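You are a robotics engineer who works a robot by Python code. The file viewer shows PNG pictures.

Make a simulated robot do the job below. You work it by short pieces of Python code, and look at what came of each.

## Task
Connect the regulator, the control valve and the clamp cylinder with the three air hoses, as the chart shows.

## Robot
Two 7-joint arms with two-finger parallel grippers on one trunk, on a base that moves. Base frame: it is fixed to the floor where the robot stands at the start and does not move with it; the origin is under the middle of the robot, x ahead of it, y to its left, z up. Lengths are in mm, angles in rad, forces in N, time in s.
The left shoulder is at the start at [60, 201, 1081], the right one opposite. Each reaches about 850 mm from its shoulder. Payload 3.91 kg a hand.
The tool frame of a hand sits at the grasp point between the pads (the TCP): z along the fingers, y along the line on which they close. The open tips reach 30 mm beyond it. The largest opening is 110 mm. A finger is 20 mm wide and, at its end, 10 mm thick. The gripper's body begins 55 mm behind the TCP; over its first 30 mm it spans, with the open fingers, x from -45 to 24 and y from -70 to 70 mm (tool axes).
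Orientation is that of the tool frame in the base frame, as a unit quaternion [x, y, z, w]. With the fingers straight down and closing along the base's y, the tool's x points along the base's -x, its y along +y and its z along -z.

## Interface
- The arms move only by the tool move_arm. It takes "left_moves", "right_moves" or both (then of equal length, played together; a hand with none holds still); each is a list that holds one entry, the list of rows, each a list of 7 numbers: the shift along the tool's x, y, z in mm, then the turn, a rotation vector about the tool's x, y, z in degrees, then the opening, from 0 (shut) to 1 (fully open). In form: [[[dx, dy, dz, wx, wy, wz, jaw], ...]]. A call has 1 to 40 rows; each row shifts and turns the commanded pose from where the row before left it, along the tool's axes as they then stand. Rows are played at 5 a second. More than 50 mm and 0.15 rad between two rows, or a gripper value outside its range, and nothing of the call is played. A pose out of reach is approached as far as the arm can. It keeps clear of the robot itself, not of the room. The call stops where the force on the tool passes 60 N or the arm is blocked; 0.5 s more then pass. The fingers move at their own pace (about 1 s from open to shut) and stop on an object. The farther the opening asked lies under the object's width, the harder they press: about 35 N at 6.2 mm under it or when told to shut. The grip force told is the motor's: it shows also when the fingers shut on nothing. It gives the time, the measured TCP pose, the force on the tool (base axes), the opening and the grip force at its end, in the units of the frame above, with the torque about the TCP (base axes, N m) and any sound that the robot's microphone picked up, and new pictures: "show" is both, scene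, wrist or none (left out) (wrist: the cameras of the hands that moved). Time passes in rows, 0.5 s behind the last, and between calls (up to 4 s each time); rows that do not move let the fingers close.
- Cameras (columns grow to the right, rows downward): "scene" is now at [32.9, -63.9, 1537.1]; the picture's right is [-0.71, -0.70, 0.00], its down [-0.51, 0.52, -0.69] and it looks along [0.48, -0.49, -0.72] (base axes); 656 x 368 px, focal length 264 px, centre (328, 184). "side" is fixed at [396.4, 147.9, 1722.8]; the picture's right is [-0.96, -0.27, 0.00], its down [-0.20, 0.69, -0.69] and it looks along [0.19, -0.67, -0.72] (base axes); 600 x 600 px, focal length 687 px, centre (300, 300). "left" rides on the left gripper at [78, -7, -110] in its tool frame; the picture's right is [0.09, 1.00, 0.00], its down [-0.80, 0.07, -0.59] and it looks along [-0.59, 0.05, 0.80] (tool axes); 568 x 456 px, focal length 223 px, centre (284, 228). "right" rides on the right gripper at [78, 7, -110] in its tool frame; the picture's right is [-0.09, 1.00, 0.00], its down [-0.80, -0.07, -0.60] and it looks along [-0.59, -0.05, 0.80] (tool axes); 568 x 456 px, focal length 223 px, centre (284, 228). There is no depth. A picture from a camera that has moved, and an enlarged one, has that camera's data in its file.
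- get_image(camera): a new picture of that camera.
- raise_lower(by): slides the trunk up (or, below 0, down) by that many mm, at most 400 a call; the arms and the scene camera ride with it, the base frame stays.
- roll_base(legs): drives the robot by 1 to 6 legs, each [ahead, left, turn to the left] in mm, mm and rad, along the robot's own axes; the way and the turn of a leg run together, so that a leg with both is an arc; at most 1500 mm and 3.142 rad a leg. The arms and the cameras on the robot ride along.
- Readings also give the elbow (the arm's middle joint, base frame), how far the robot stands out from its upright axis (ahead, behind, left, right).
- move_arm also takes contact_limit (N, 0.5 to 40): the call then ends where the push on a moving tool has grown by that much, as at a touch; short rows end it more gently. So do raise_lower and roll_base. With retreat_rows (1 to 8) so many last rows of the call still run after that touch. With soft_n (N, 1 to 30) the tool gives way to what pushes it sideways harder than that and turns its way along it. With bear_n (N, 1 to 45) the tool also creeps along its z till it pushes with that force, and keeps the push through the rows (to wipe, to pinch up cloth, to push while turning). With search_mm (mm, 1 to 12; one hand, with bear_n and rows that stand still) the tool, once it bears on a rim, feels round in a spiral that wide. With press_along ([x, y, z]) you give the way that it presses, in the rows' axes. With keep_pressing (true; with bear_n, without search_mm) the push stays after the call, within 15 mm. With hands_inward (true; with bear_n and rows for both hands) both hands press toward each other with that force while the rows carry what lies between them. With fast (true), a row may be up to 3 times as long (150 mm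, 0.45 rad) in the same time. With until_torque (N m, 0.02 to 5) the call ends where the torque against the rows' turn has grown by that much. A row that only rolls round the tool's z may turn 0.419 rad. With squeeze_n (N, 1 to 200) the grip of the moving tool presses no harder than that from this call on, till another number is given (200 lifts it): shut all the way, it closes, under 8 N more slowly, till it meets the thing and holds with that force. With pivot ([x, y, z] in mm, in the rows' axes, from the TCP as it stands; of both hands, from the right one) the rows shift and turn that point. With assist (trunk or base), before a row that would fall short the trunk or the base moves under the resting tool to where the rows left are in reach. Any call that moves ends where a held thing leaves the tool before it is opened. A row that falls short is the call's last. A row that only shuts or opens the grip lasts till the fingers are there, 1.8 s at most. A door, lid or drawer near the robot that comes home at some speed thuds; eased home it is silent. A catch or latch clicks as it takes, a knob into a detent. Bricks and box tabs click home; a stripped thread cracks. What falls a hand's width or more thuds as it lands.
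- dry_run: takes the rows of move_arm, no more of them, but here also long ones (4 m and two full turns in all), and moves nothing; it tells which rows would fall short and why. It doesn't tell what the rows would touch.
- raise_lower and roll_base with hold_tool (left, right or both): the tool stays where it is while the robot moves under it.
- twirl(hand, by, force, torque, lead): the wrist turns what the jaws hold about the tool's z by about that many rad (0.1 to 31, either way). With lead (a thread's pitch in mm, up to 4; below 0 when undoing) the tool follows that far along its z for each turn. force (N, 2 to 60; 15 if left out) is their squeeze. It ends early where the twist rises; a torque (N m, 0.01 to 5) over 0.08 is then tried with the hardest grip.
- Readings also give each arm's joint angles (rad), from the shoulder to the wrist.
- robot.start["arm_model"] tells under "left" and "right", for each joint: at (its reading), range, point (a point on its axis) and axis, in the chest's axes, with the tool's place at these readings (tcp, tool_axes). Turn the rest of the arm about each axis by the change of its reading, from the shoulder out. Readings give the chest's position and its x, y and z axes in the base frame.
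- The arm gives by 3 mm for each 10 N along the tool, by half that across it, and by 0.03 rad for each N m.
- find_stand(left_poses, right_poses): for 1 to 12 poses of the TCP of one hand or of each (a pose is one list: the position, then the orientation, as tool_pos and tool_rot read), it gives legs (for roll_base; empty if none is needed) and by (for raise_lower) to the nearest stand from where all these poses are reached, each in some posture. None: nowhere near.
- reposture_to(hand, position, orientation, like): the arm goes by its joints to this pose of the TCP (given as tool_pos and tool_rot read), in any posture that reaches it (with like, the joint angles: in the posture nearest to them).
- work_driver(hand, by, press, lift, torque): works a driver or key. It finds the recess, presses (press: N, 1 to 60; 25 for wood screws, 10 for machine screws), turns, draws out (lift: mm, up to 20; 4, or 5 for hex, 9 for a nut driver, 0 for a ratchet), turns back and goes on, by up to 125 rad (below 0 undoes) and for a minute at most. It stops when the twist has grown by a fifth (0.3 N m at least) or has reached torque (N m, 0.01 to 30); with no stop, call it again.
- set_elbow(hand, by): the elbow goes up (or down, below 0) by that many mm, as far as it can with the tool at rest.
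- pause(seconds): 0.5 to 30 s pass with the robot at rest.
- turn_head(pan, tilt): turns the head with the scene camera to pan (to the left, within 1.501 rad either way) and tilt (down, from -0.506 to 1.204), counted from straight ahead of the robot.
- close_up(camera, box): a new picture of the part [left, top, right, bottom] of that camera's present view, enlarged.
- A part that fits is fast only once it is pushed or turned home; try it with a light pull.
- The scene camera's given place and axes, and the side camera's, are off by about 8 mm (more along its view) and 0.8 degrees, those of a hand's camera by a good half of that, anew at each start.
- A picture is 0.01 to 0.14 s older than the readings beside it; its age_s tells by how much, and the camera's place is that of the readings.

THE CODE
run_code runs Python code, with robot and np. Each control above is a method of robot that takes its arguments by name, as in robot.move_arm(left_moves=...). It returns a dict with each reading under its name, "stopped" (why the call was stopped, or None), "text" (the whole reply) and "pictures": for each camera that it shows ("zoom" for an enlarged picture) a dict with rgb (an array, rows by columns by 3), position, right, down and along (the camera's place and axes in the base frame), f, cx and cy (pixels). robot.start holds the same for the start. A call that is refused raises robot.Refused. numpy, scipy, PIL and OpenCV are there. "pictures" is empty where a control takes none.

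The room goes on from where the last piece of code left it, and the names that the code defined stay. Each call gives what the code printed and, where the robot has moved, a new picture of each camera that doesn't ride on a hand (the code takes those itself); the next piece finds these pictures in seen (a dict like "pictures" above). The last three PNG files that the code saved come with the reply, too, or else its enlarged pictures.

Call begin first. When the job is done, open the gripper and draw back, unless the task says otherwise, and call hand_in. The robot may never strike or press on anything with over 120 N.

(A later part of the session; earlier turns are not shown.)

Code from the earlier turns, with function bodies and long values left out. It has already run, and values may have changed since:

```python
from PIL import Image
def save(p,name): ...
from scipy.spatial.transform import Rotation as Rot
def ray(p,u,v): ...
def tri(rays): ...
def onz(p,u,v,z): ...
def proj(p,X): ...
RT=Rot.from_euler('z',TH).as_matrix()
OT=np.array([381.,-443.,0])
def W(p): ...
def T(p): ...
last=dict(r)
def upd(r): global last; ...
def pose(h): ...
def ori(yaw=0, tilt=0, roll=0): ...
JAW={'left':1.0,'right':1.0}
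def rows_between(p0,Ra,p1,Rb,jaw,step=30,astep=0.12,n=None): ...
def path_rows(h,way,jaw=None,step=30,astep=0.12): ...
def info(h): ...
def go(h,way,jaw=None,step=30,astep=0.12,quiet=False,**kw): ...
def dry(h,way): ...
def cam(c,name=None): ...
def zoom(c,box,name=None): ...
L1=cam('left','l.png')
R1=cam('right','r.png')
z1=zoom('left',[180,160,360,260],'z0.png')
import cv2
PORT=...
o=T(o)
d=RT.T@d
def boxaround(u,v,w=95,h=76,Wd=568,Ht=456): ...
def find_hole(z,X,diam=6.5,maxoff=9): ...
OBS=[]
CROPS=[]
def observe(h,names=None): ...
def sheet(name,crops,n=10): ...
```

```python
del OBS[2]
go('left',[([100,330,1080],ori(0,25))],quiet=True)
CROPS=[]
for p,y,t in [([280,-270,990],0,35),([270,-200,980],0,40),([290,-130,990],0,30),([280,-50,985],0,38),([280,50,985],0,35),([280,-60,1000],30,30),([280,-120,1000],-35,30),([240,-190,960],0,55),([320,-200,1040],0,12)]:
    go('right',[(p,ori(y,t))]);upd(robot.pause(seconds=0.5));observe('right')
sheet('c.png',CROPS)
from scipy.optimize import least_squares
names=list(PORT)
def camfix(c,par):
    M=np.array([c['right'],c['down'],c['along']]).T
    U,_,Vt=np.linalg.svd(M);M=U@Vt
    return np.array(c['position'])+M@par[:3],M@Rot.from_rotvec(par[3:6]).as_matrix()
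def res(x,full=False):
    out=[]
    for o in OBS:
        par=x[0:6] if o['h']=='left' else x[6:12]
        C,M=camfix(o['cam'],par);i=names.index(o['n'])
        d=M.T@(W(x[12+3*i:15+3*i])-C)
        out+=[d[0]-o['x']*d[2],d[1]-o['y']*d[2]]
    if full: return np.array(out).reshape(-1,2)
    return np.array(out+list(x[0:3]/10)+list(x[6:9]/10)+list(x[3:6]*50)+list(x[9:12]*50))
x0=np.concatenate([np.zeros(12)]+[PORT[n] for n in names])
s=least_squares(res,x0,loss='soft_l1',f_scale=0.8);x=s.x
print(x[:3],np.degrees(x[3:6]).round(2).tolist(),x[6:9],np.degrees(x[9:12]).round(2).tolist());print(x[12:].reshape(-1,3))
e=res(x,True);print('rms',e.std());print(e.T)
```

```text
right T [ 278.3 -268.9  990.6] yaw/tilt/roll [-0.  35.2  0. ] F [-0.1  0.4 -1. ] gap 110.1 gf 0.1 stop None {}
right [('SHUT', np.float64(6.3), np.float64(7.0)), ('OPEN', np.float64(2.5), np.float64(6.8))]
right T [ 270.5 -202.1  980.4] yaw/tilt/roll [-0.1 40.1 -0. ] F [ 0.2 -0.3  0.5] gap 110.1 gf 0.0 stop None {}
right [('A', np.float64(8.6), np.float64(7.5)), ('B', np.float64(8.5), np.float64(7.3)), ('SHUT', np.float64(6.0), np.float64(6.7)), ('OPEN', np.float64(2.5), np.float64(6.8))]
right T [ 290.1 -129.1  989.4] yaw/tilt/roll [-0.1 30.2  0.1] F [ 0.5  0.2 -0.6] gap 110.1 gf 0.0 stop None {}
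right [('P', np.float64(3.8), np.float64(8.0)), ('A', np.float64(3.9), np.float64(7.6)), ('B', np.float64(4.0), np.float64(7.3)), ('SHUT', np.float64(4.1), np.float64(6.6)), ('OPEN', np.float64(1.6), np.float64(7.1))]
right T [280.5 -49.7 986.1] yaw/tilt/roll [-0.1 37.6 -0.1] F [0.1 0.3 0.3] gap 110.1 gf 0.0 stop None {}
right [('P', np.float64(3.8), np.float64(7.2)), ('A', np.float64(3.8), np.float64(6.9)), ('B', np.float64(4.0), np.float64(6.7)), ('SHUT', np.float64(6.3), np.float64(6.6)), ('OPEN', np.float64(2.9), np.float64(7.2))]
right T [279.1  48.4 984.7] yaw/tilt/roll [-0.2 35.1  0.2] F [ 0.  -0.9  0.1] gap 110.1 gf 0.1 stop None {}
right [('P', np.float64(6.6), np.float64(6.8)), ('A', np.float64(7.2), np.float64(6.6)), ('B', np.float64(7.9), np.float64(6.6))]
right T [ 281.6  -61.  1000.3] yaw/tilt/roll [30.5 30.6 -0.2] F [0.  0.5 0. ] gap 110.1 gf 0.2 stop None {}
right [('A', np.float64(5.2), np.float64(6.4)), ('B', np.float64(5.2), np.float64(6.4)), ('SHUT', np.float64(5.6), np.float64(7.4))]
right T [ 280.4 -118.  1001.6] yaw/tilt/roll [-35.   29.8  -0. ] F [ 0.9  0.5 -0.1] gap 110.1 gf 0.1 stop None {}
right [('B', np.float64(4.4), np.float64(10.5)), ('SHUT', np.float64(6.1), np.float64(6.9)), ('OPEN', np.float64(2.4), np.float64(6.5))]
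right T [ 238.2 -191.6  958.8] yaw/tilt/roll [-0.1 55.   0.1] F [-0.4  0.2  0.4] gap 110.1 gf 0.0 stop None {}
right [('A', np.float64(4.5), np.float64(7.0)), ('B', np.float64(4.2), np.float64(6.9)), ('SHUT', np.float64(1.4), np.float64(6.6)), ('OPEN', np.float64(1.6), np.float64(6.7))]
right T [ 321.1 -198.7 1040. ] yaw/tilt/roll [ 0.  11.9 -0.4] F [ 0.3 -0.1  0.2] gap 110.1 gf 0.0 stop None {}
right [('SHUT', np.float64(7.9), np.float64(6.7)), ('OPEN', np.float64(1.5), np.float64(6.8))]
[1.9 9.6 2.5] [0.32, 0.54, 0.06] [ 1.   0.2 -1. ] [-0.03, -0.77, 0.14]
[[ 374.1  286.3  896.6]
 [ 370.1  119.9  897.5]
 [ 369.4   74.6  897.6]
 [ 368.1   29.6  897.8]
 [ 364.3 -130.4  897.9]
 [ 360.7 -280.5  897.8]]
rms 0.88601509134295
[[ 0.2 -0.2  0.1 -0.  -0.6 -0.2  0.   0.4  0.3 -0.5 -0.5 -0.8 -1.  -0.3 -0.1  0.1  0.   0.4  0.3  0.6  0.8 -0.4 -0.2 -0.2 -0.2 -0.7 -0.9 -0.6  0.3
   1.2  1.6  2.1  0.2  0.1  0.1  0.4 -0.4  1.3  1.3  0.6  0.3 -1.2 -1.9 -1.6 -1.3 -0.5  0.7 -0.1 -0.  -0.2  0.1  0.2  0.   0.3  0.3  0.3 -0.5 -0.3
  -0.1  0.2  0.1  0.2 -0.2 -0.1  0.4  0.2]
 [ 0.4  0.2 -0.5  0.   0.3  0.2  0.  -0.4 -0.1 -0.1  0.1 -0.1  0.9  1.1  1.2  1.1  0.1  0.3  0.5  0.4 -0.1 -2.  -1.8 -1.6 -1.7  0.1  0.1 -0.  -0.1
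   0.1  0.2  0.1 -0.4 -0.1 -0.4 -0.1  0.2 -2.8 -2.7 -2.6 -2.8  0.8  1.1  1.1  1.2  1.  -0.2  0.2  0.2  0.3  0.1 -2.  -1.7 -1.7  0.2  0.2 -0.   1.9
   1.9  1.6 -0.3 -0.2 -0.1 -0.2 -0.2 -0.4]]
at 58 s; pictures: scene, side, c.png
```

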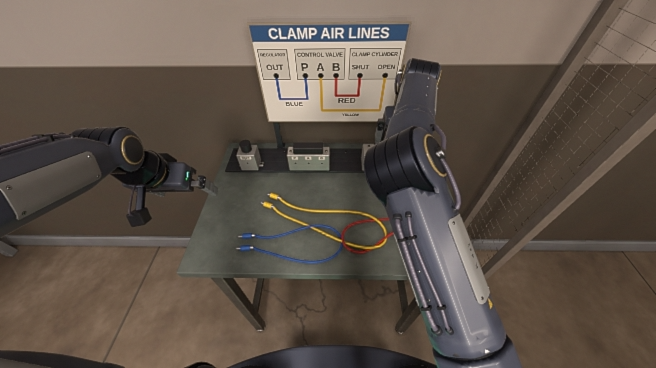

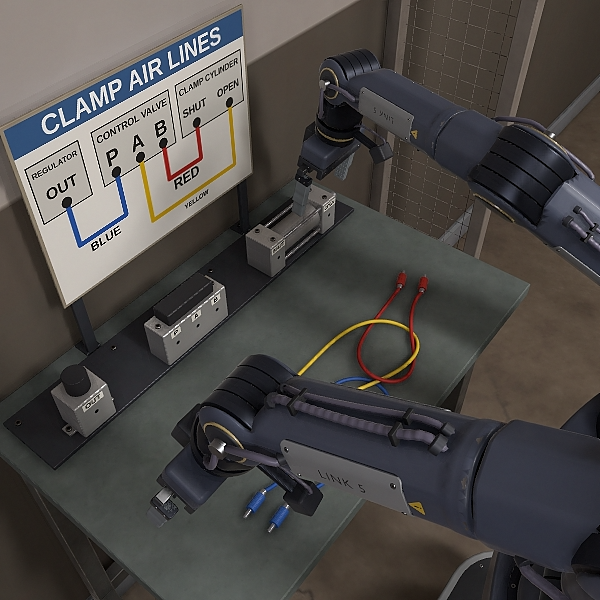

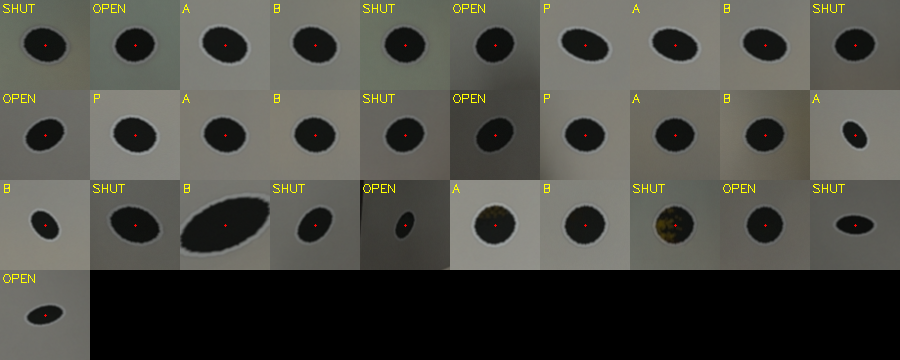

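```python
PW={n:W(x[12+3*i:15+3*i]) for i,n in enumerate(names)}
CAL={'left':x[:6].copy(),'right':x[6:12].copy()}
TH=-0.367-np.radians(1.35);RT=Rot.from_euler('z',TH).as_matrix()
PORT={n:T(PW[n]) for n in names};print(PORT)
def fix(p,h):
    C,M=camfix(p,CAL[h]);q=dict(p);q['position']=C;q['right'],q['down'],q['along']=M.T;return q
go('right',[([130,-130,1060],ori(0,-10))])
go('left',[([130,170,1060],ori(0,-10))])
upd(robot.pause(seconds=0.5))
L2=fix(cam('left','l.png'),'left');R2=fix(cam('right','r.png'),'right')
```

```text
{'OUT': array([367.2, 295. , 896.6]), 'P': array([367.2, 128.6, 897.5]), 'A': array([367.6,  83.2, 897.6]), 'B': array([367.3,  38.3, 897.8]), 'SHUT': array([ 367.3, -121.8,  897.9]), 'OPEN': array([ 367.2, -271.9,  897.8])}
right T [ 128.5 -131.3 1059.4] yaw/tilt/roll [ -0.  -10.3   0.4] F [-0.1 -0.1  0.3] gap 110.1 gf 0.0 stop None {}
left T [ 129.4  169.5 1059.8] yaw/tilt/roll [  0.  -10.   -0.2] F [0.5 0.4 0.5] gap 109.9 gf 0.0 stop None {}
at 62 s; pictures: scene, side, l.png, r.png
```

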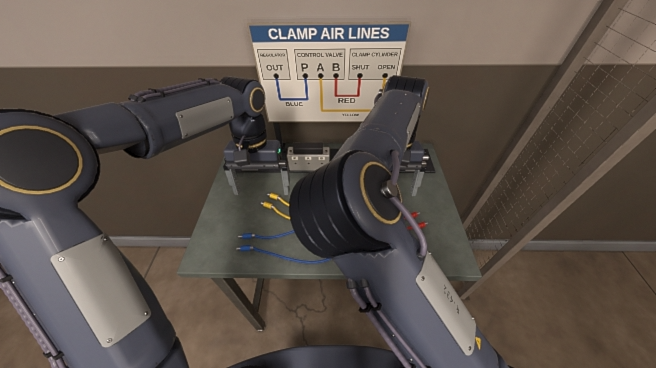

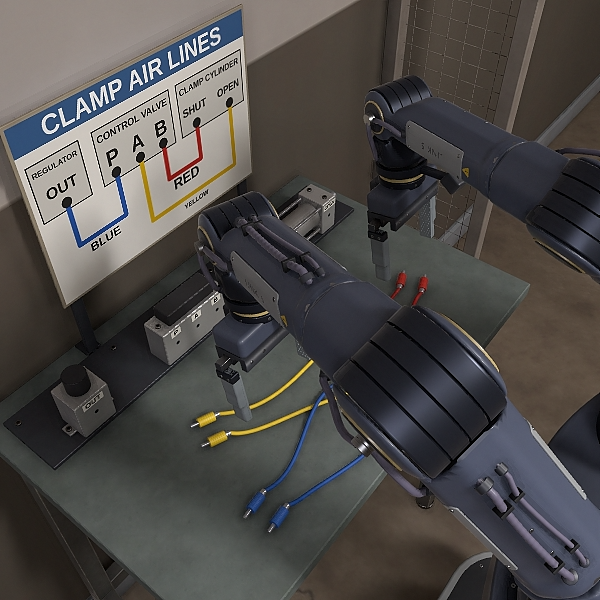

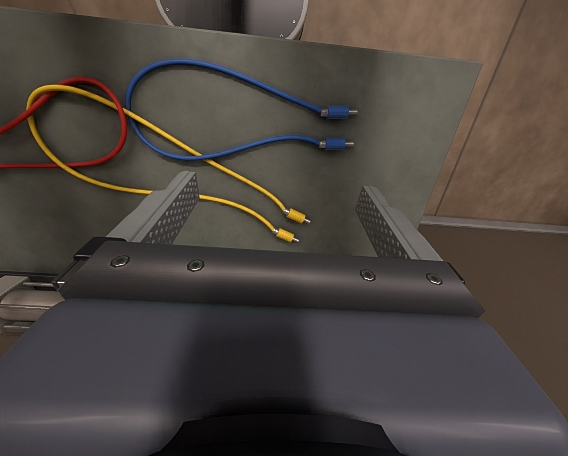

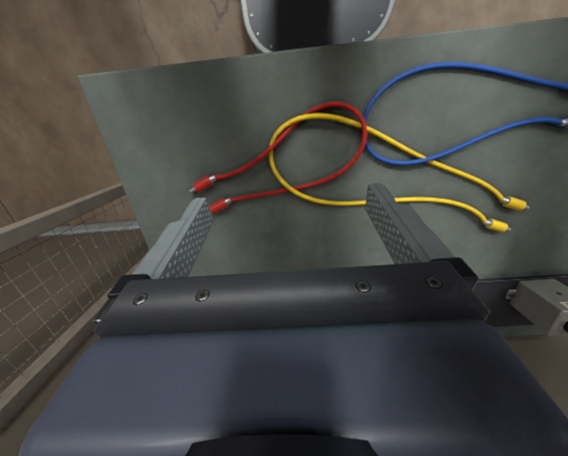

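```python
for k,(a,b) in dict(y2=((296,216),(516,204)),y1=((286,236),(498,226)),c6=((203,156),(424,159)),c1=((67,165),(290,189)),c4=((122,109),(364,125))).items():
    xx,e=tri([ray(L2,*a),ray(R2,*b)]);print(k,T(xx),e)
L1f=fix(L1,'left')
print(T(tri([ray(L2,296,216),ray(L1f,281,84),ray(R2,516,204)])[0]),T(tri([ray(L2,286,236),ray(L1f,267,114),ray(R2,498,226)])[0]))
def ortho(p,z,xr=(-20,420),yr=(-430,430),s=1.3,grid=100):
    X=np.arange(xr[1],xr[0],-1/s);Y=np.arange(yr[1],yr[0],-1/s)
    XX,YY=np.meshgrid(X,Y,indexing='ij')
    P=np.stack([XX,YY,np.full_like(XX,z)],-1)@RT.T+OT-p['position']
    zz=P@p['along'];u=p['cx']+p['f']*(P@p['right'])/zz-.5;v=p['cy']+p['f']*(P@p['down'])/zz-.5
    im=cv2.remap(np.asarray(p['rgb']).astype(np.uint8),u.astype(np.float32),v.astype(np.float32),cv2.INTER_CUBIC)
    if grid:
        for gx in range(int(np.ceil(xr[0]/grid))*grid,int(xr[1])+1,grid):
            r_=int((xr[1]-gx)*s);im[r_:r_+1,::3]=(200,200,200);cv2.putText(im,str(gx),(2,r_-2),0,0.4,(255,255,255))
        for gy in range(int(np.ceil(yr[0]/grid))*grid,int(yr[1])+1,grid):
            c_=int((yr[1]-gy)*s);im[::3,c_:c_+1]=(200,200,200);cv2.putText(im,str(gy),(c_+2,12),0,0.4,(255,255,255))
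    return im
Image.fromarray(ortho(R2,858)).save('o1.png');Image.fromarray(ortho(L2,858)).save('o2.png')
zz=zoom('right',[250,85,410,215],'z0.png')
```

```text
y2 [219.  206.  857.1] [0.2, 0.2]
y1 [256.6 193.6 855. ] [0.9, 0.9]
c6 [141.   63.2 848. ] [0.6, 0.6]
c1 [ 169.  -130.8  848.6] [0.3, 0.3]
c4 [ 88.9 -28.5 862.4] [0.3, 0.3]
[217.8 204.7 858. ] [254.9 191.8 856.5]
at 62 s; pictures: o1.png, o2.png, z0.png
```

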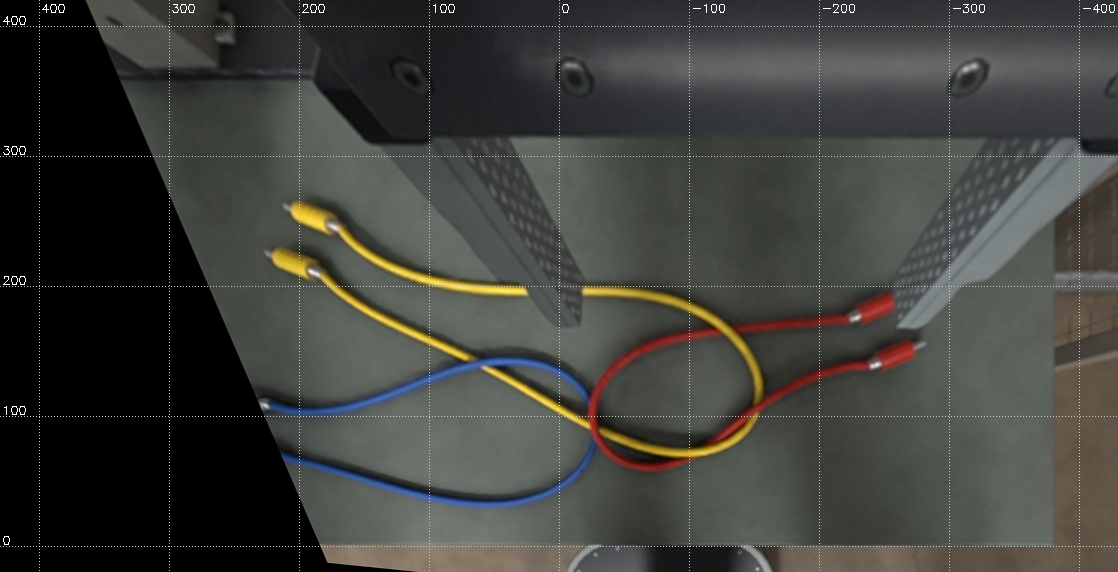

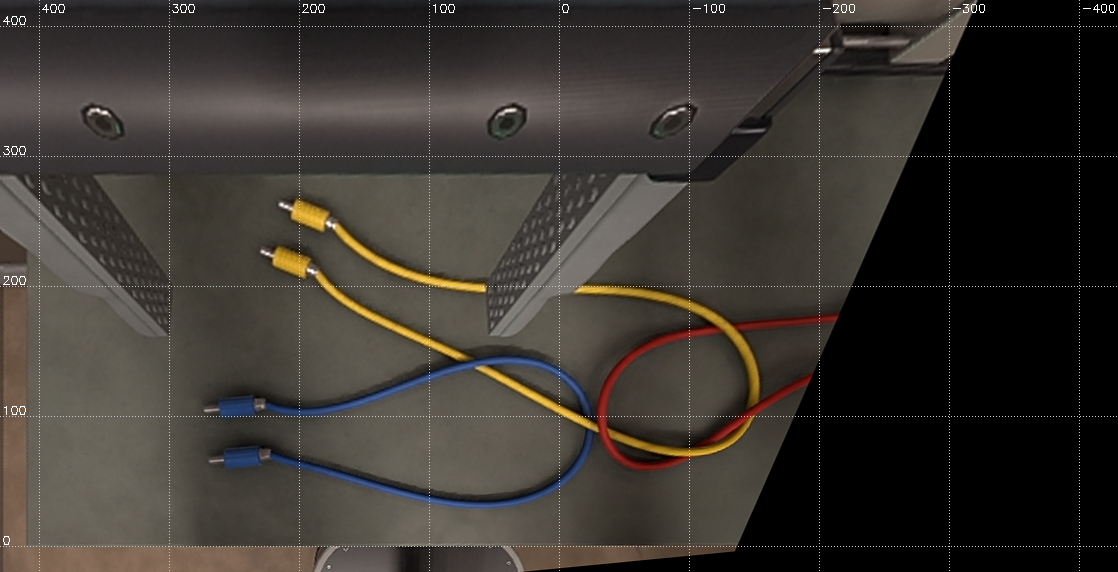

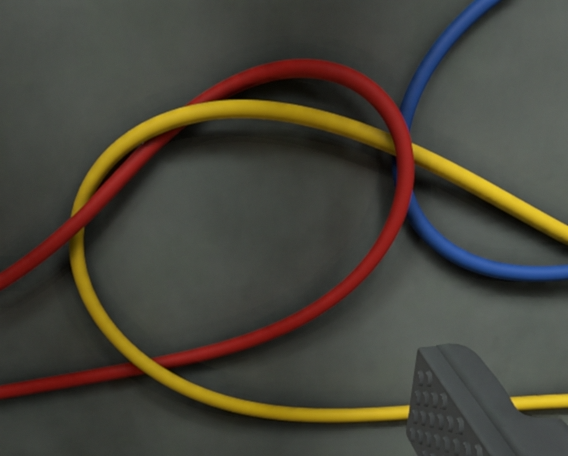

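```python
go('left',[([150,300,1060],ori(20,10))],quiet=True)
go('right',[([170,-240,1040],ori(-60,10))],quiet=True)
r=upd(robot.roll_base(legs=[[70,0,-0.012]]))
print(r['stopped'],r['robot x, y, heading'],T(list(r['robot x, y, heading'][:2])+[0]),r['stands out'])
go('right',[([180,-245,960],ori(-70,10))])
upd(robot.pause(seconds=0.5))
R3=fix(cam('right','r.png'),'right')
print(last['right_joint angles'],T(last['right_elbow']))
Image.fromarray(ortho(R3,855,xr=(110,230),yr=(-310,-190),s=6,grid=20)).save('o1.png')
```

```text
None [119.6, -339.9, -0.383] [-281.    -4.2    0. ] [561.0, 287.0, 390.0, 298.0]
right T [ 224.  -212.6 1044. ] yaw/tilt/roll [-42.7   4.2  -2.2] F [ 0.5 -0.4 -0.1] gap 110.1 gf 0.0 stop None {}
[-0.668, 1.747, -2.358, 1.543, -1.639, -2.009, 3.0] [  42.5    7.7 1097.9]
at 69 s; pictures: scene, side, r.png, o1.png
```

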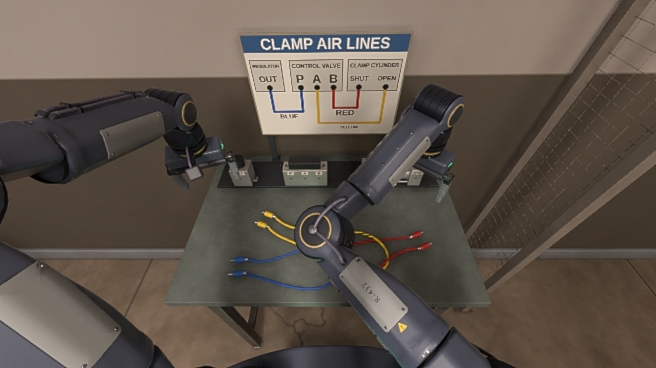

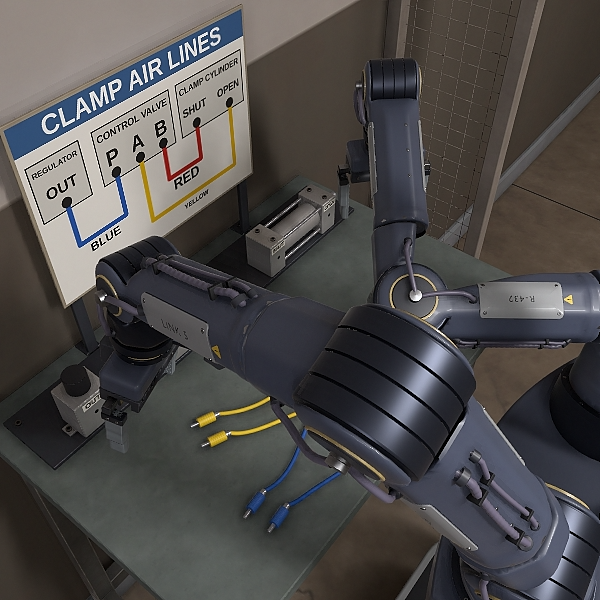

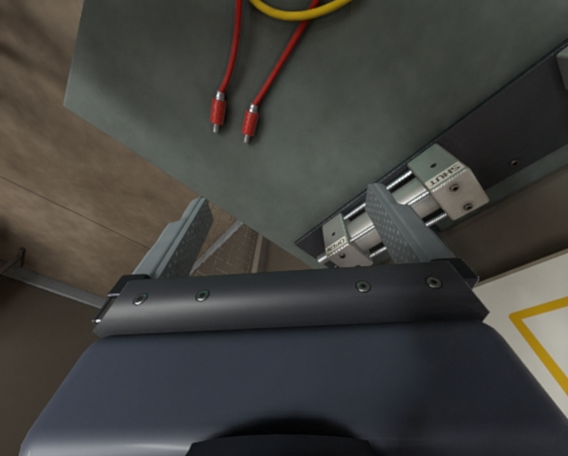

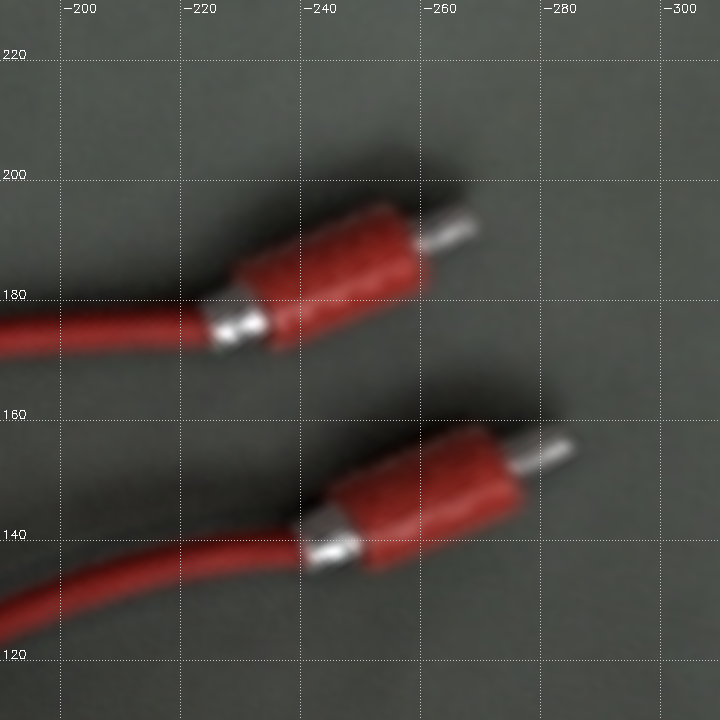

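```python
def quat(R): return Rot.from_matrix(R).as_quat().tolist()
go('right',[([130,-230,1120],ori(-15,10))])
print(last['right_joint angles'],T(last['right_elbow']))
print(last['left_joint angles'],T(last['left_elbow']))
```

```text
right T [ 129.6 -228.5 1118.5] yaw/tilt/roll [-15.   10.   -0.2] F [ 0.3 -1.   0.5] gap 110.1 gf 0.0 stop None {}
[-1.011, 1.417, -2.278, 1.84, -2.03, -1.759, 2.342] [ -43.3   41.8 1225.7]
[0.124, 0.374, 0.122, 1.576, -0.517, 1.068, 0.511] [-101.   321.3 1369.7]
at 70 s; pictures: scene, side
```

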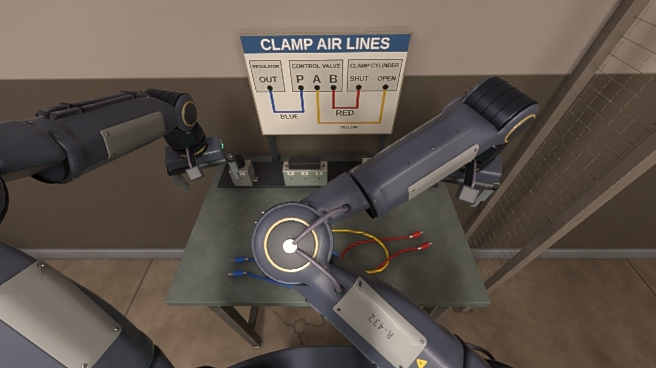

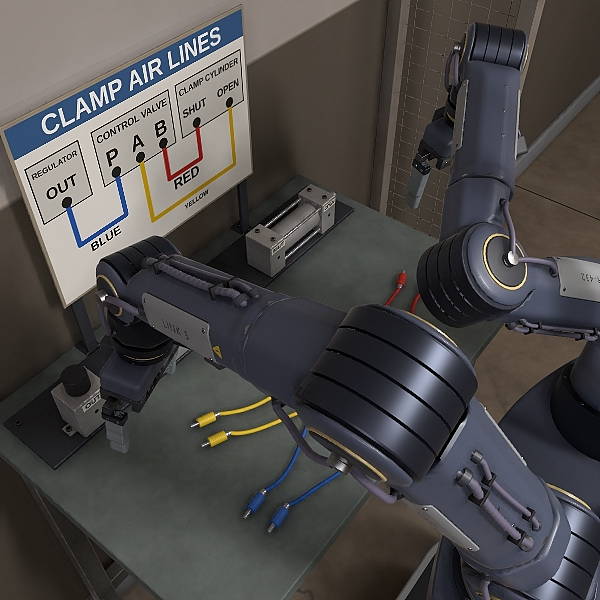

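```python
try:
    r=upd(robot.reposture_to(hand='right',position=W([90,-240,1130]).tolist(),orientation=quat(ori(-15,10)),like=[0.2,0.1,0.1,1.8,-0.4,1.2,0.0]))
    info('right');print(last['right_joint angles'],T(last['right_elbow']))
except robot.Refused as e: print('refused',e)
```

```text
right T [  89.9 -241.3 1129.2] yaw/tilt/roll [-15.   10.2  -0.1] F [ 0.1 -0.7  0.2] gap 110.1 gf 0.0 stop None {}
[0.157, -0.063, 0.363, 1.927, -0.431, 1.21, 0.588] [-240.1 -322.  1398.7]
at 78 s; pictures: scene, side
```

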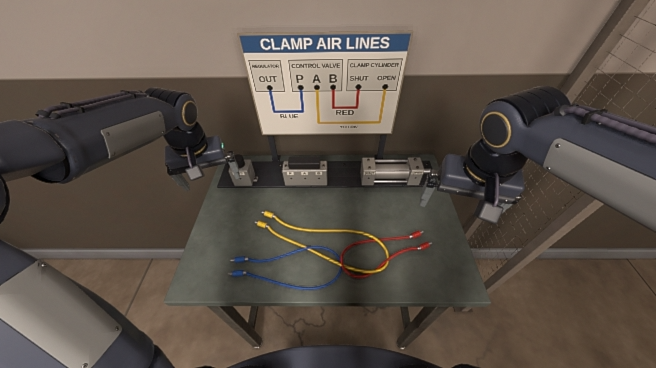

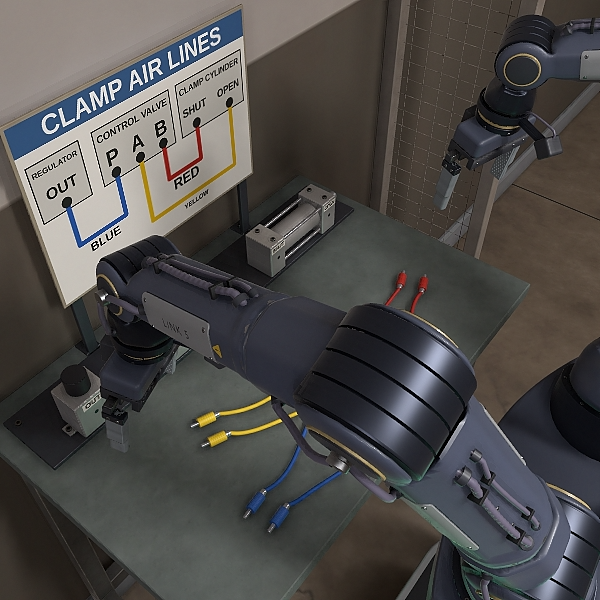

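```python
go('right',[([250,-240,960],ori(-68,10)),([250,-240,895],None)],jaw=0.29)
print(last['right_joint angles'])
r=go('right',[([250,-240,865],None)],step=2,contact_limit=3)
print(r['text'])
upd(robot.pause(seconds=0.6));info('right')
p,R=pose('right');print('lowest corner z',(p+R@np.array([10,0,30]))[2])
cam('right','r.png')
```

```text
right T [ 249.3 -237.9  895.8] yaw/tilt/roll [-68.   10.   -0.2] F [ 0.8 -0.8  0.4] gap 31.9 gf 0.1 stop None {}
[0.087, 0.777, 0.143, 1.602, -0.831, 0.895, 1.773]
right T [ 249.3 -238.   881.8] yaw/tilt/roll [-68.   10.   -0.2] F [-0.1  0.8 -0.2] gap 31.9 gf 0.1 stop stopped in row 10 (right hand): the force on the tool changed by as much as was asked; the commanded pose now lies on the row's line, as far along as the tool got {}
time: 83.1
left_tool_pos: [700.7, -257.3, 1062.3]
left_tool_rot: [0.027, 0.996, 0.0, 0.088]
left_contact_force: [-0.2, 0.4, 0.6]
left_torque: [-0.01, -0.02, 0.02]
left_finger_gap: 109.9
left_gripper_force: 0.0
left_joint angles: [0.122, 0.37, 0.122, 1.576, -0.517, 1.07, 0.51]
left_elbow: [407.0, -110.8, 1371.1]
right_tool_pos: [520.9, -758.0, 881.8]
right_tool_rot: [0.706, 0.702, -0.063, 0.06]
right_contact_force: [0.2, 0.8, -0.2]
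right_torque: [-0.01, -0.01, 0.03]
right_finger_gap: 31.9
right_gripper_force: 0.1
right_joint angles: [0.089, 0.803, 0.129, 1.6, -0.843, 0.866, 1.784]
right_elbow: [286.6, -734.5, 1290.7]
right joints allow a turn about the tool's z of: [2.618, -4.887]
trunk travel left (down, up): [-524.0, 66.0]
robot x, y, heading: [119.5, -339.8, -0.383]
stands out: [585.0, 287.0, 389.0, 372.0]
chest position: [121.5, -342.2, 1079.8]
chest axes: [[0.9279, -0.3728, -0.0022], [0.3728, 0.9279, -0.0002], [0.0021, -0.0007, 1.0]]
head pan, tilt: [0.002, 0.848]
stopped in row 10 (right hand): the force on the tool changed by as much as was asked; the commanded pose now lies on the row's line, as far along as the tool got
right T [ 249.4 -238.   881.9] yaw/tilt/roll [-68.   10.   -0.2] F [-0.2  1.1 -0.6] gap 31.9 gf 0.1 stop None {}
lowest corner z 850.6206563016552
at 84 s; pictures: scene, side, r.png
```

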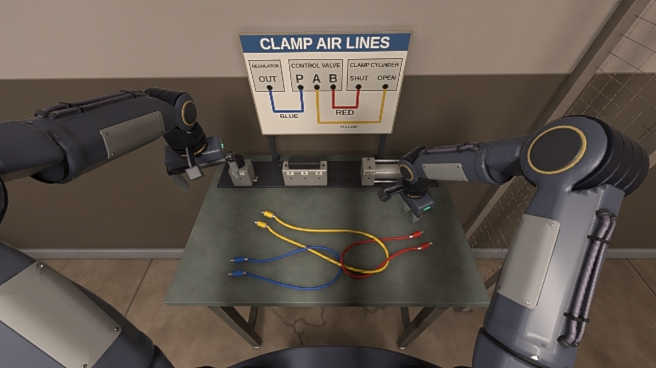

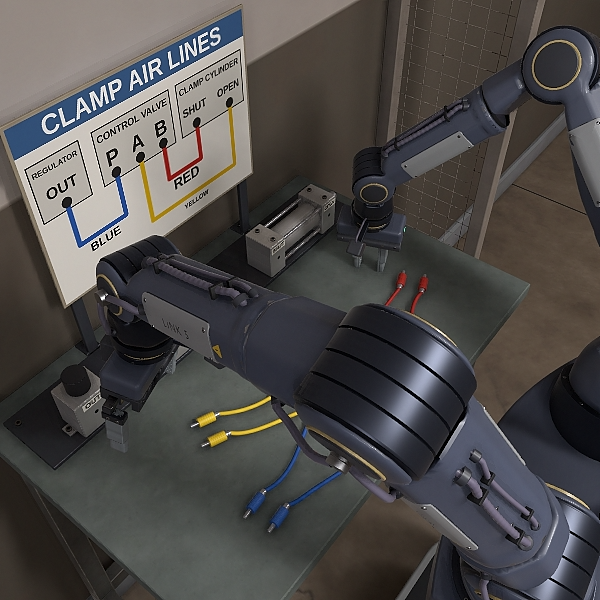

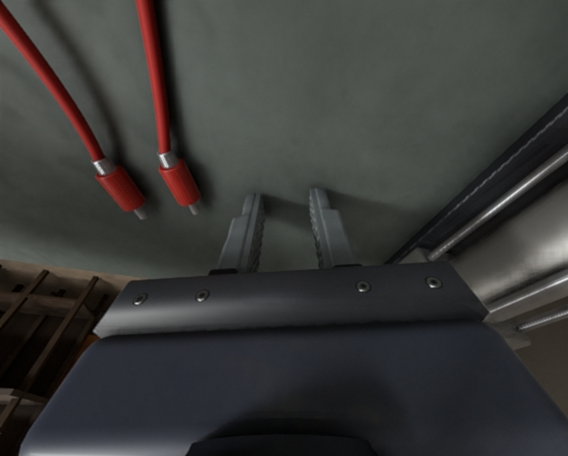

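```python
def rel(h,d,rv=(0,0,0),n=1,jaw=None,hold=0,quiet=False,**kw):
    # shift d (bench axes, mm) and turn rv (bench axes, deg) from the commanded pose
    if jaw is not None: JAW[h]=jaw
    p,R=pose(h)
    Rb=Rot.from_rotvec(RT@np.radians(np.array(rv,float))).as_matrix()@R
    rows=rows_between(p,R,p+RT@np.array(d,float),Rb,JAW[h],n=n)+[[0,0,0,0,0,0,JAW[h]]]*hold
    r=upd(robot.move_arm(**{h+'_moves':[rows]},**kw))
    if not quiet: info(h)
    return r
for i in range(5):
    rel('right',[0,0,-0.6],hold=3)
    if last['right_contact_force'][2]>4: break
rel('right',[0,0,3],hold=2)
z=zoom('right',[235,165,345,255],'z0.png');R4=fix(cam('right'),'right');print(z['f'],z['cx'],z['cy'])
z2=zoom('right',[85,130,215,235],'z1.png')
```

```text
right T [ 249.4 -238.   881.6] yaw/tilt/roll [-68.   10.   -0.1] F [ 0.6 -1.6  0.2] gap 31.9 gf 0.0 stop None {}
right T [ 249.3 -237.9  881.6] yaw/tilt/roll [-67.9  10.1   0. ] F [-0.1 -1.7  3.9] gap 31.9 gf 0.0 stop None {}
right T [ 249.3 -237.9  881.6] yaw/tilt/roll [-67.9  10.1   0. ] F [ 0.1 -0.7  3.8] gap 31.9 gf 0.2 stop None {}
right T [ 249.3 -237.9  881.6] yaw/tilt/roll [-67.9  10.1   0. ] F [-0.6 -1.1  7.3] gap 31.8 gf 0.1 stop None {}
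right T [ 249.3 -237.6  881.9] yaw/tilt/roll [-68.   10.1  -0.2] F [-0.1  0.4 -0.5] gap 32.1 gf 0.2 stop None {}
1131.1 253.6 319.2
at 88 s; pictures: scene, side, z0.png, z1.png
```

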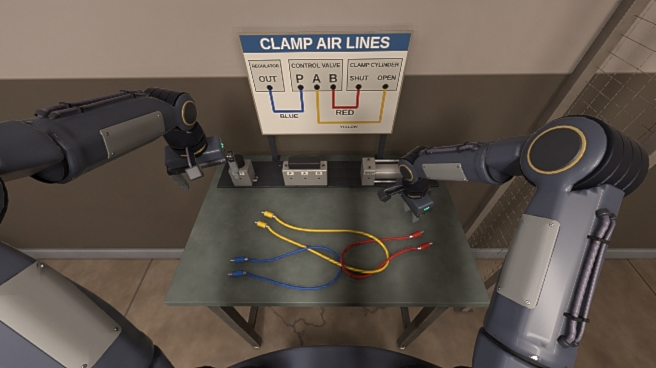

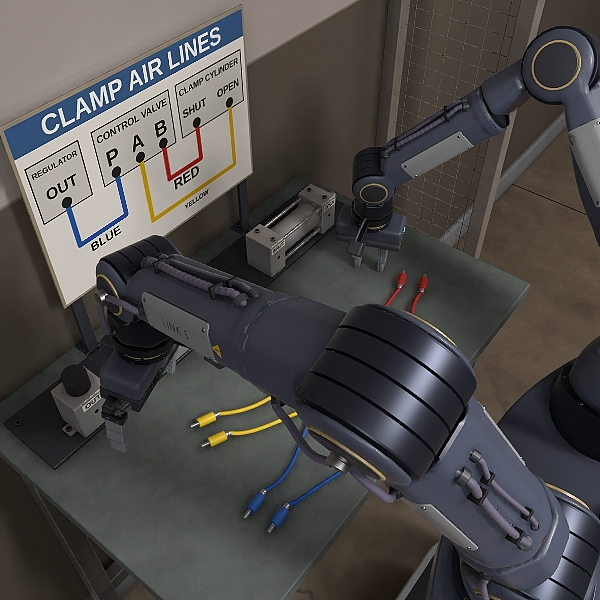

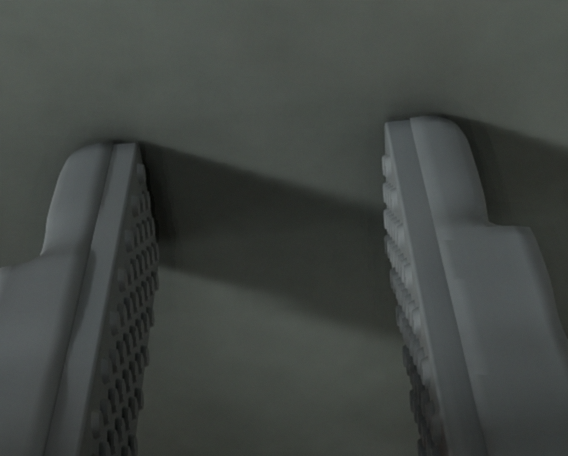

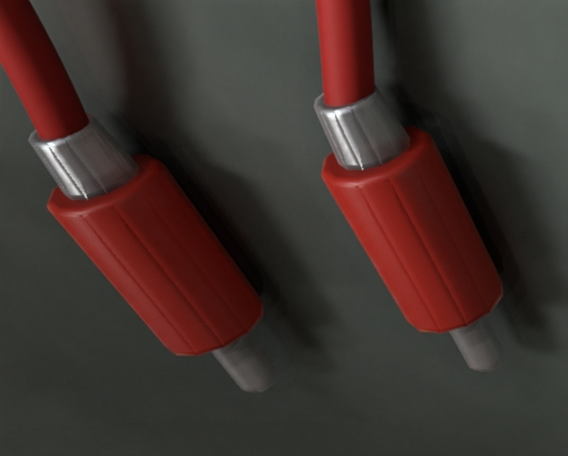

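```python
def rel_cam(h):
    p=fix(cam(h),h);q,R=pose(h);return p,q,R
zf=fix(z,'right');q,R=pose('right')
for y in(-16.7,16.7): print('tip corner predicted',proj(zf,q+R@np.array([10,y,30])))
def cmask(rgb,col):
    im=cv2.GaussianBlur(np.asarray(rgb).astype(np.float32),(0,0),1.0);r,g,b=im[...,0],im[...,1],im[...,2]
    s=r+g+b+12
    if col=='r': return (r-g)/s>0.2
    if col=='y': return ((r+g)/2-b)/s>0.24
    if col=='b': return (b-r)/s>0.14
def body_contour(z,col,X):
    m=cmask(z['rgb'],col).astype(np.uint8)
    s=z['f']/((np.array(X)-z['position'])@z['along'])
    m=cv2.morphologyEx(m,cv2.MORPH_CLOSE,np.ones((3,3),np.uint8))
    n,lab,st,ce=cv2.connectedComponentsWithStats(m)
    k=int(9.5*s)|1
    core=cv2.erode(m,cv2.getStructuringElement(cv2.MORPH_ELLIPSE,(k,k)))
    ys,xs=np.nonzero(core);uv=proj(z,X);j=np.argmin((xs-uv[0])**2+(ys-uv[1])**2)
    mm=(lab==lab[ys[j],xs[j]]).astype(np.uint8)
    c=max(cv2.findContours(mm,cv2.RETR_EXTERNAL,cv2.CHAIN_APPROX_NONE)[0],key=len)[:,0,:]+0.5
    return c
DIRS=np.array([[np.cos(a),np.sin(a)] for a in np.linspace(0,2*np.pi,48,endpoint=False)])
def cylpts(c,a,Rr,l0,l1,n=32):
    e1=np.cross(a,[0.01,0.02,1]);e1/=np.linalg.norm(e1);e2=np.cross(a,e1)
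    t=np.linspace(0,2*np.pi,n,endpoint=False);ring=Rr*(np.outer(np.cos(t),e1)+np.outer(np.sin(t),e2))
    return np.vstack([c+a*l0+ring,c+a*l1+ring])
def projn(p,X):
    d=X-p['position'];zz=d@p['along'];return np.stack([p['cx']+p['f']*(d@p['right'])/zz,p['cy']+p['f']*(d@p['down'])/zz],1)
def axis(yaw,pitch=0):
    y,p=np.radians(yaw),np.radians(pitch);return RT@np.array([np.cos(y)*np.cos(p),np.sin(y)*np.cos(p),np.sin(p)])
def bodypts(c,a,Rr,L): return np.vstack([cylpts(c,a,Rr,-L/2+0.8,L/2-0.8),cylpts(c,a,Rr-0.8,-L/2,L/2)])
def supp_res(z,con,c,a,Rr,L):
    s=z['f']/((c-z['position'])@z['along'])
    return ((projn(z,bodypts(c,a,Rr,L))@DIRS.T).max(0)-(con@DIRS.T).max(0)-0.5)/s
def draw_plug(z,c,a,Rr,L,con=None,PL=12):
    im=np.asarray(z['rgb']).astype(np.uint8).copy()
    for P,colr in((bodypts(c,a,Rr,L),(0,255,0)),(cylpts(c,a,3,L/2,L/2+PL),(0,255,255))):
        cv2.polylines(im,[cv2.convexHull(np.round(projn(z,P)-.5).astype(np.int32))],True,colr,1)
    if con is not None: im[(con[:,1]-.5).astype(int)[::3],(con[:,0]-.5).astype(int)[::3]]=(255,255,255)
    return im
def plug_zoom(h,X,w=110):
    full=fix(cam(h),h);u,v=proj(full,X)
    return fix(zoom(h,boxaround(u,v,w,w*456/568)),h)
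go('right',[([250,-240,930],None),([186,-250,925],ori(-68,10))])
upd(robot.pause(seconds=0.5))
X=W([184,-245,858]);z=plug_zoom('right',X);con=body_contour(z,'r',X)
f=lambda x: supp_res(z,con,W([x[0],x[1],858.3]),axis(x[2]),x[3],x[4])
s=least_squares(f,[184,-245,-68,8,26],loss='soft_l1',f_scale=0.2);print(s.x.round(2).tolist(),s.fun.std())
Image.fromarray(draw_plug(z,W([s.x[0],s.x[1],858.3]),axis(s.x[2]),s.x[3],s.x[4],con)).save('f.png')
```

```text
tip corner predicted [134.4 122.9]
tip corner predicted [377.9 102.5]
right T [ 185.7 -251.4  926.1] yaw/tilt/roll [-67.9   9.6   0.2] F [-0.2  0.5 -1.7] gap 32.1 gf 0.0 stop None {}
[182.28, -242.88, -67.51, 7.57, 26.85] 0.19849699601884682
at 90 s; pictures: scene, side, f.png
```

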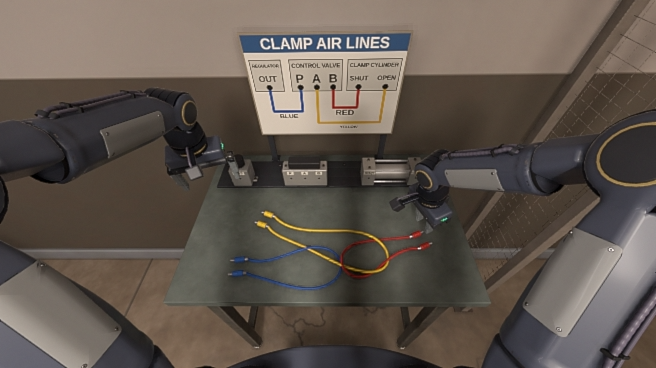

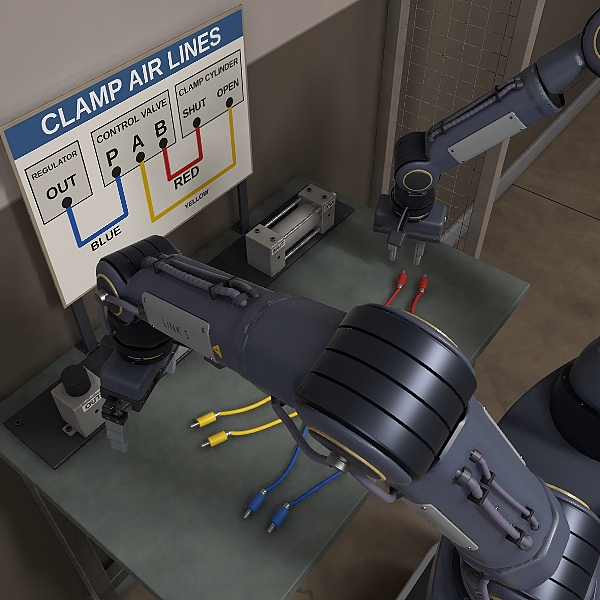

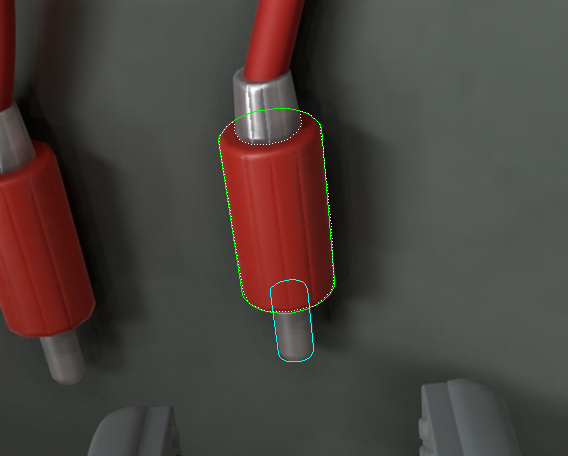

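```python
ZT={'right':881.6,'left':881.6}
def find_plug(h,col,c0,yaw0,name='f.png',zc=858.0):
    X=W([c0[0],c0[1],zc]);z=plug_zoom(h,X);con=body_contour(z,col,X)
    f=lambda x: np.r_[supp_res(z,con,W([x[0],x[1],zc]),axis(x[2]),x[3],x[4])]
    s=least_squares(f,[c0[0],c0[1],yaw0,7.6,27],loss='soft_l1',f_scale=0.2);print('plug',s.x.round(2).tolist(),round(s.fun.std(),2))
    if name: Image.fromarray(draw_plug(z,W([s.x[0],s.x[1],zc]),axis(s.x[2]),s.x[3],s.x[4],con)).save(name)
    return s.x
def grasp_pose(h,pl,tilt=10,back=1.5,clear=1.0):
    R=ori(pl[2],tilt);zt=RT.T@R[:,2];a=RT.T@axis(pl[2])
    tz=ZT[h]+clear;zp=(tz-858.0)/-zt[2]
    return np.array([pl[0],pl[1],858.0])-a*back-zt*zp,R
pl=s.x
g,Rg=grasp_pose('right',pl);print(g)
go('right',[(g+[0,0,18],Rg)],jaw=0.29)
upd(robot.pause(seconds=0.5))
pl=find_plug('right','r',pl[:2],pl[2])
g,Rg=grasp_pose('right',pl);print(g)
go('right',[(g,Rg)],step=4,contact_limit=4)
z=zoom('right',[225,140,345,236],'z0.png')
```

```text
[ 180.  -237.5  882.6]
right T [ 181.7 -239.3  898.9] yaw/tilt/roll [-67.4  10.1  -0.3] F [0.4 0.4 0.7] gap 32.1 gf 0.1 stop None {}
plug [183.18, -245.08, -67.18, 7.61, 26.93] 0.26
[ 180.9 -239.7  882.6]
right T [ 178.9 -237.9  881.8] yaw/tilt/roll [-67.4  10.2   0.1] F [-0.2  0.2  0.2] gap 32.1 gf 0.1 stop None {}
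at 92 s; pictures: scene, side, f.png, z0.png
```

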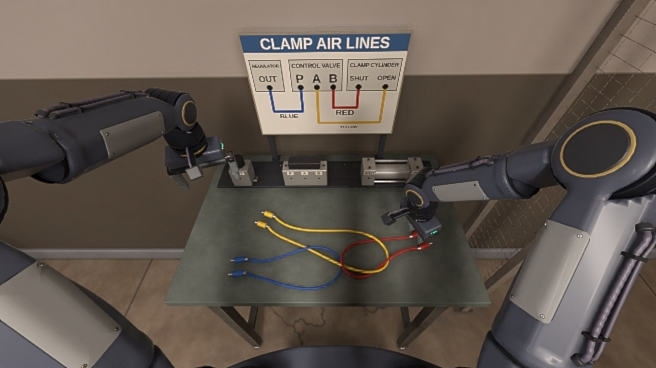

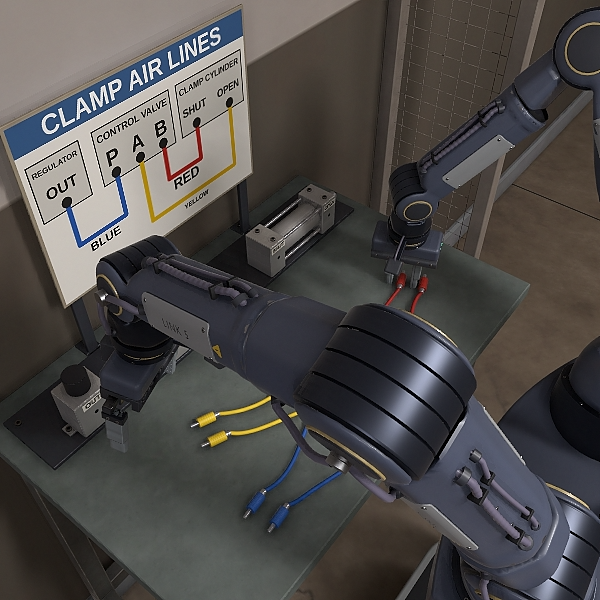

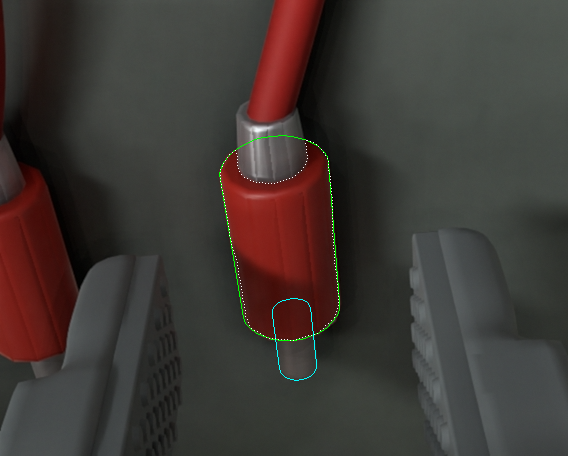

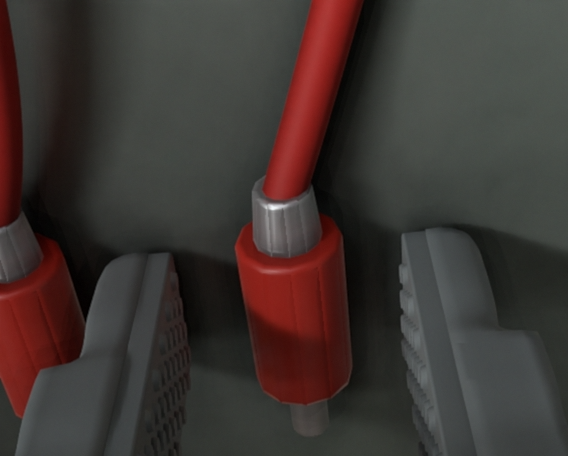

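```python
def jaw(h,j,n=1,**kw):
    JAW[h]=j
    r=upd(robot.move_arm(**{h+'_moves':[[[0,0,0,0,0,0,j]]*n]},**kw));info(h);return r
rel('right',[0.5,-1.2,0.5],quiet=True)
jaw('right',0.0,3)
z0=fix(zoom('right',[225,140,345,236],'z0.png'),'right');q0,Rq0=pose('right')
rel('right',[0,0,15],n=3,hold=2)
z1=fix(zoom('right',[225,140,345,236],'z1.png'),'right')
```

```text
right T [ 179.8 -239.   882.2] yaw/tilt/roll [-67.4  10.1  -0. ] F [ 0.1  0.2 -0.2] gap 13.1 gf 35.5 stop None {}
right T [ 179.8 -238.5  897.7] yaw/tilt/roll [-67.4  10.1  -0. ] F [-0.2 -0.3  0.2] gap 13.1 gf 35.1 stop None {}
at 95 s; pictures: scene, side, z0.png, z1.png
```

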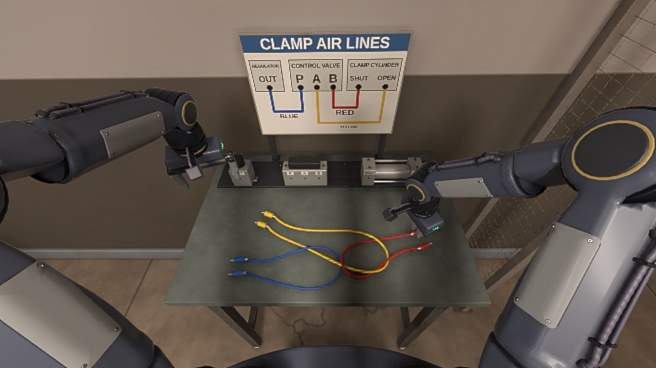

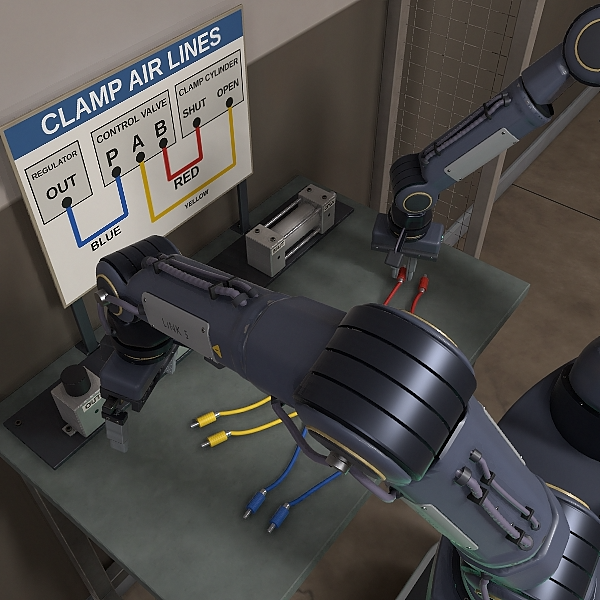

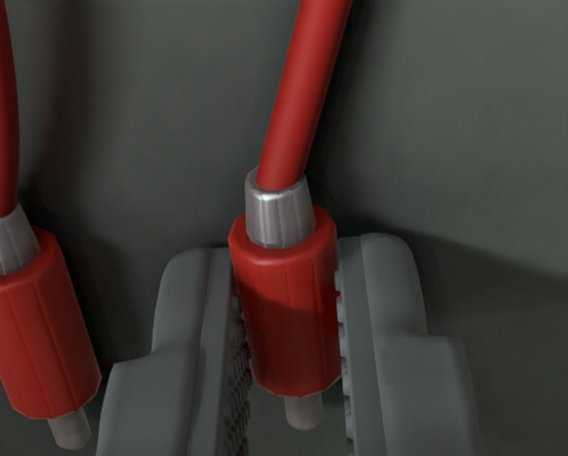

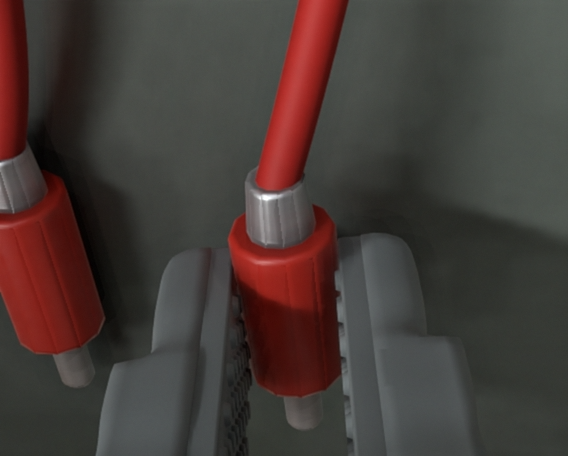

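```python
go('right',[([225,-205,900],ori(-55,10)),([265,-155,900],ori(-35,10)),([285,-105,900],ori(-15,10))],step=12,astep=0.07)
go('right',[([285,-105,882.5],None)],step=4,contact_limit=4)
jaw('right',0.29,2)
z1=fix(zoom('right',[225,140,345,236],'z1.png'),'right')
go('right',[([285,-105,950],None),([170,-300,1040],ori(-15,10))],step=20)
```

```text
right T [ 285.  -103.7  901.2] yaw/tilt/roll [-15.   10.2  -0.2] F [ 0.3  0.  -1.1] gap 13.1 gf 34.6 stop None {}
right T [ 283.8 -105.7  883.6] yaw/tilt/roll [-15.   10.2  -0.2] F [ 0.3 -0.3  0. ] gap 13.1 gf 34.7 stop stopped in row 5 (right hand): the force on the tool changed by as much as was asked; the commanded pose now lies on the row's line, as far along as the tool got {}
right T [ 284.7 -107.2  884.1] yaw/tilt/roll [-15.   10.1  -0.2] F [ 0.7 -0.2  0.6] gap 31.5 gf 0.0 stop None {}
right T [ 170.7 -301.2 1037.1] yaw/tilt/roll [-14.8  10.    0.4] F [-0.4 -0.3  0. ] gap 31.5 gf 0.0 stop None {}
at 106 s; pictures: scene, side, z1.png
```

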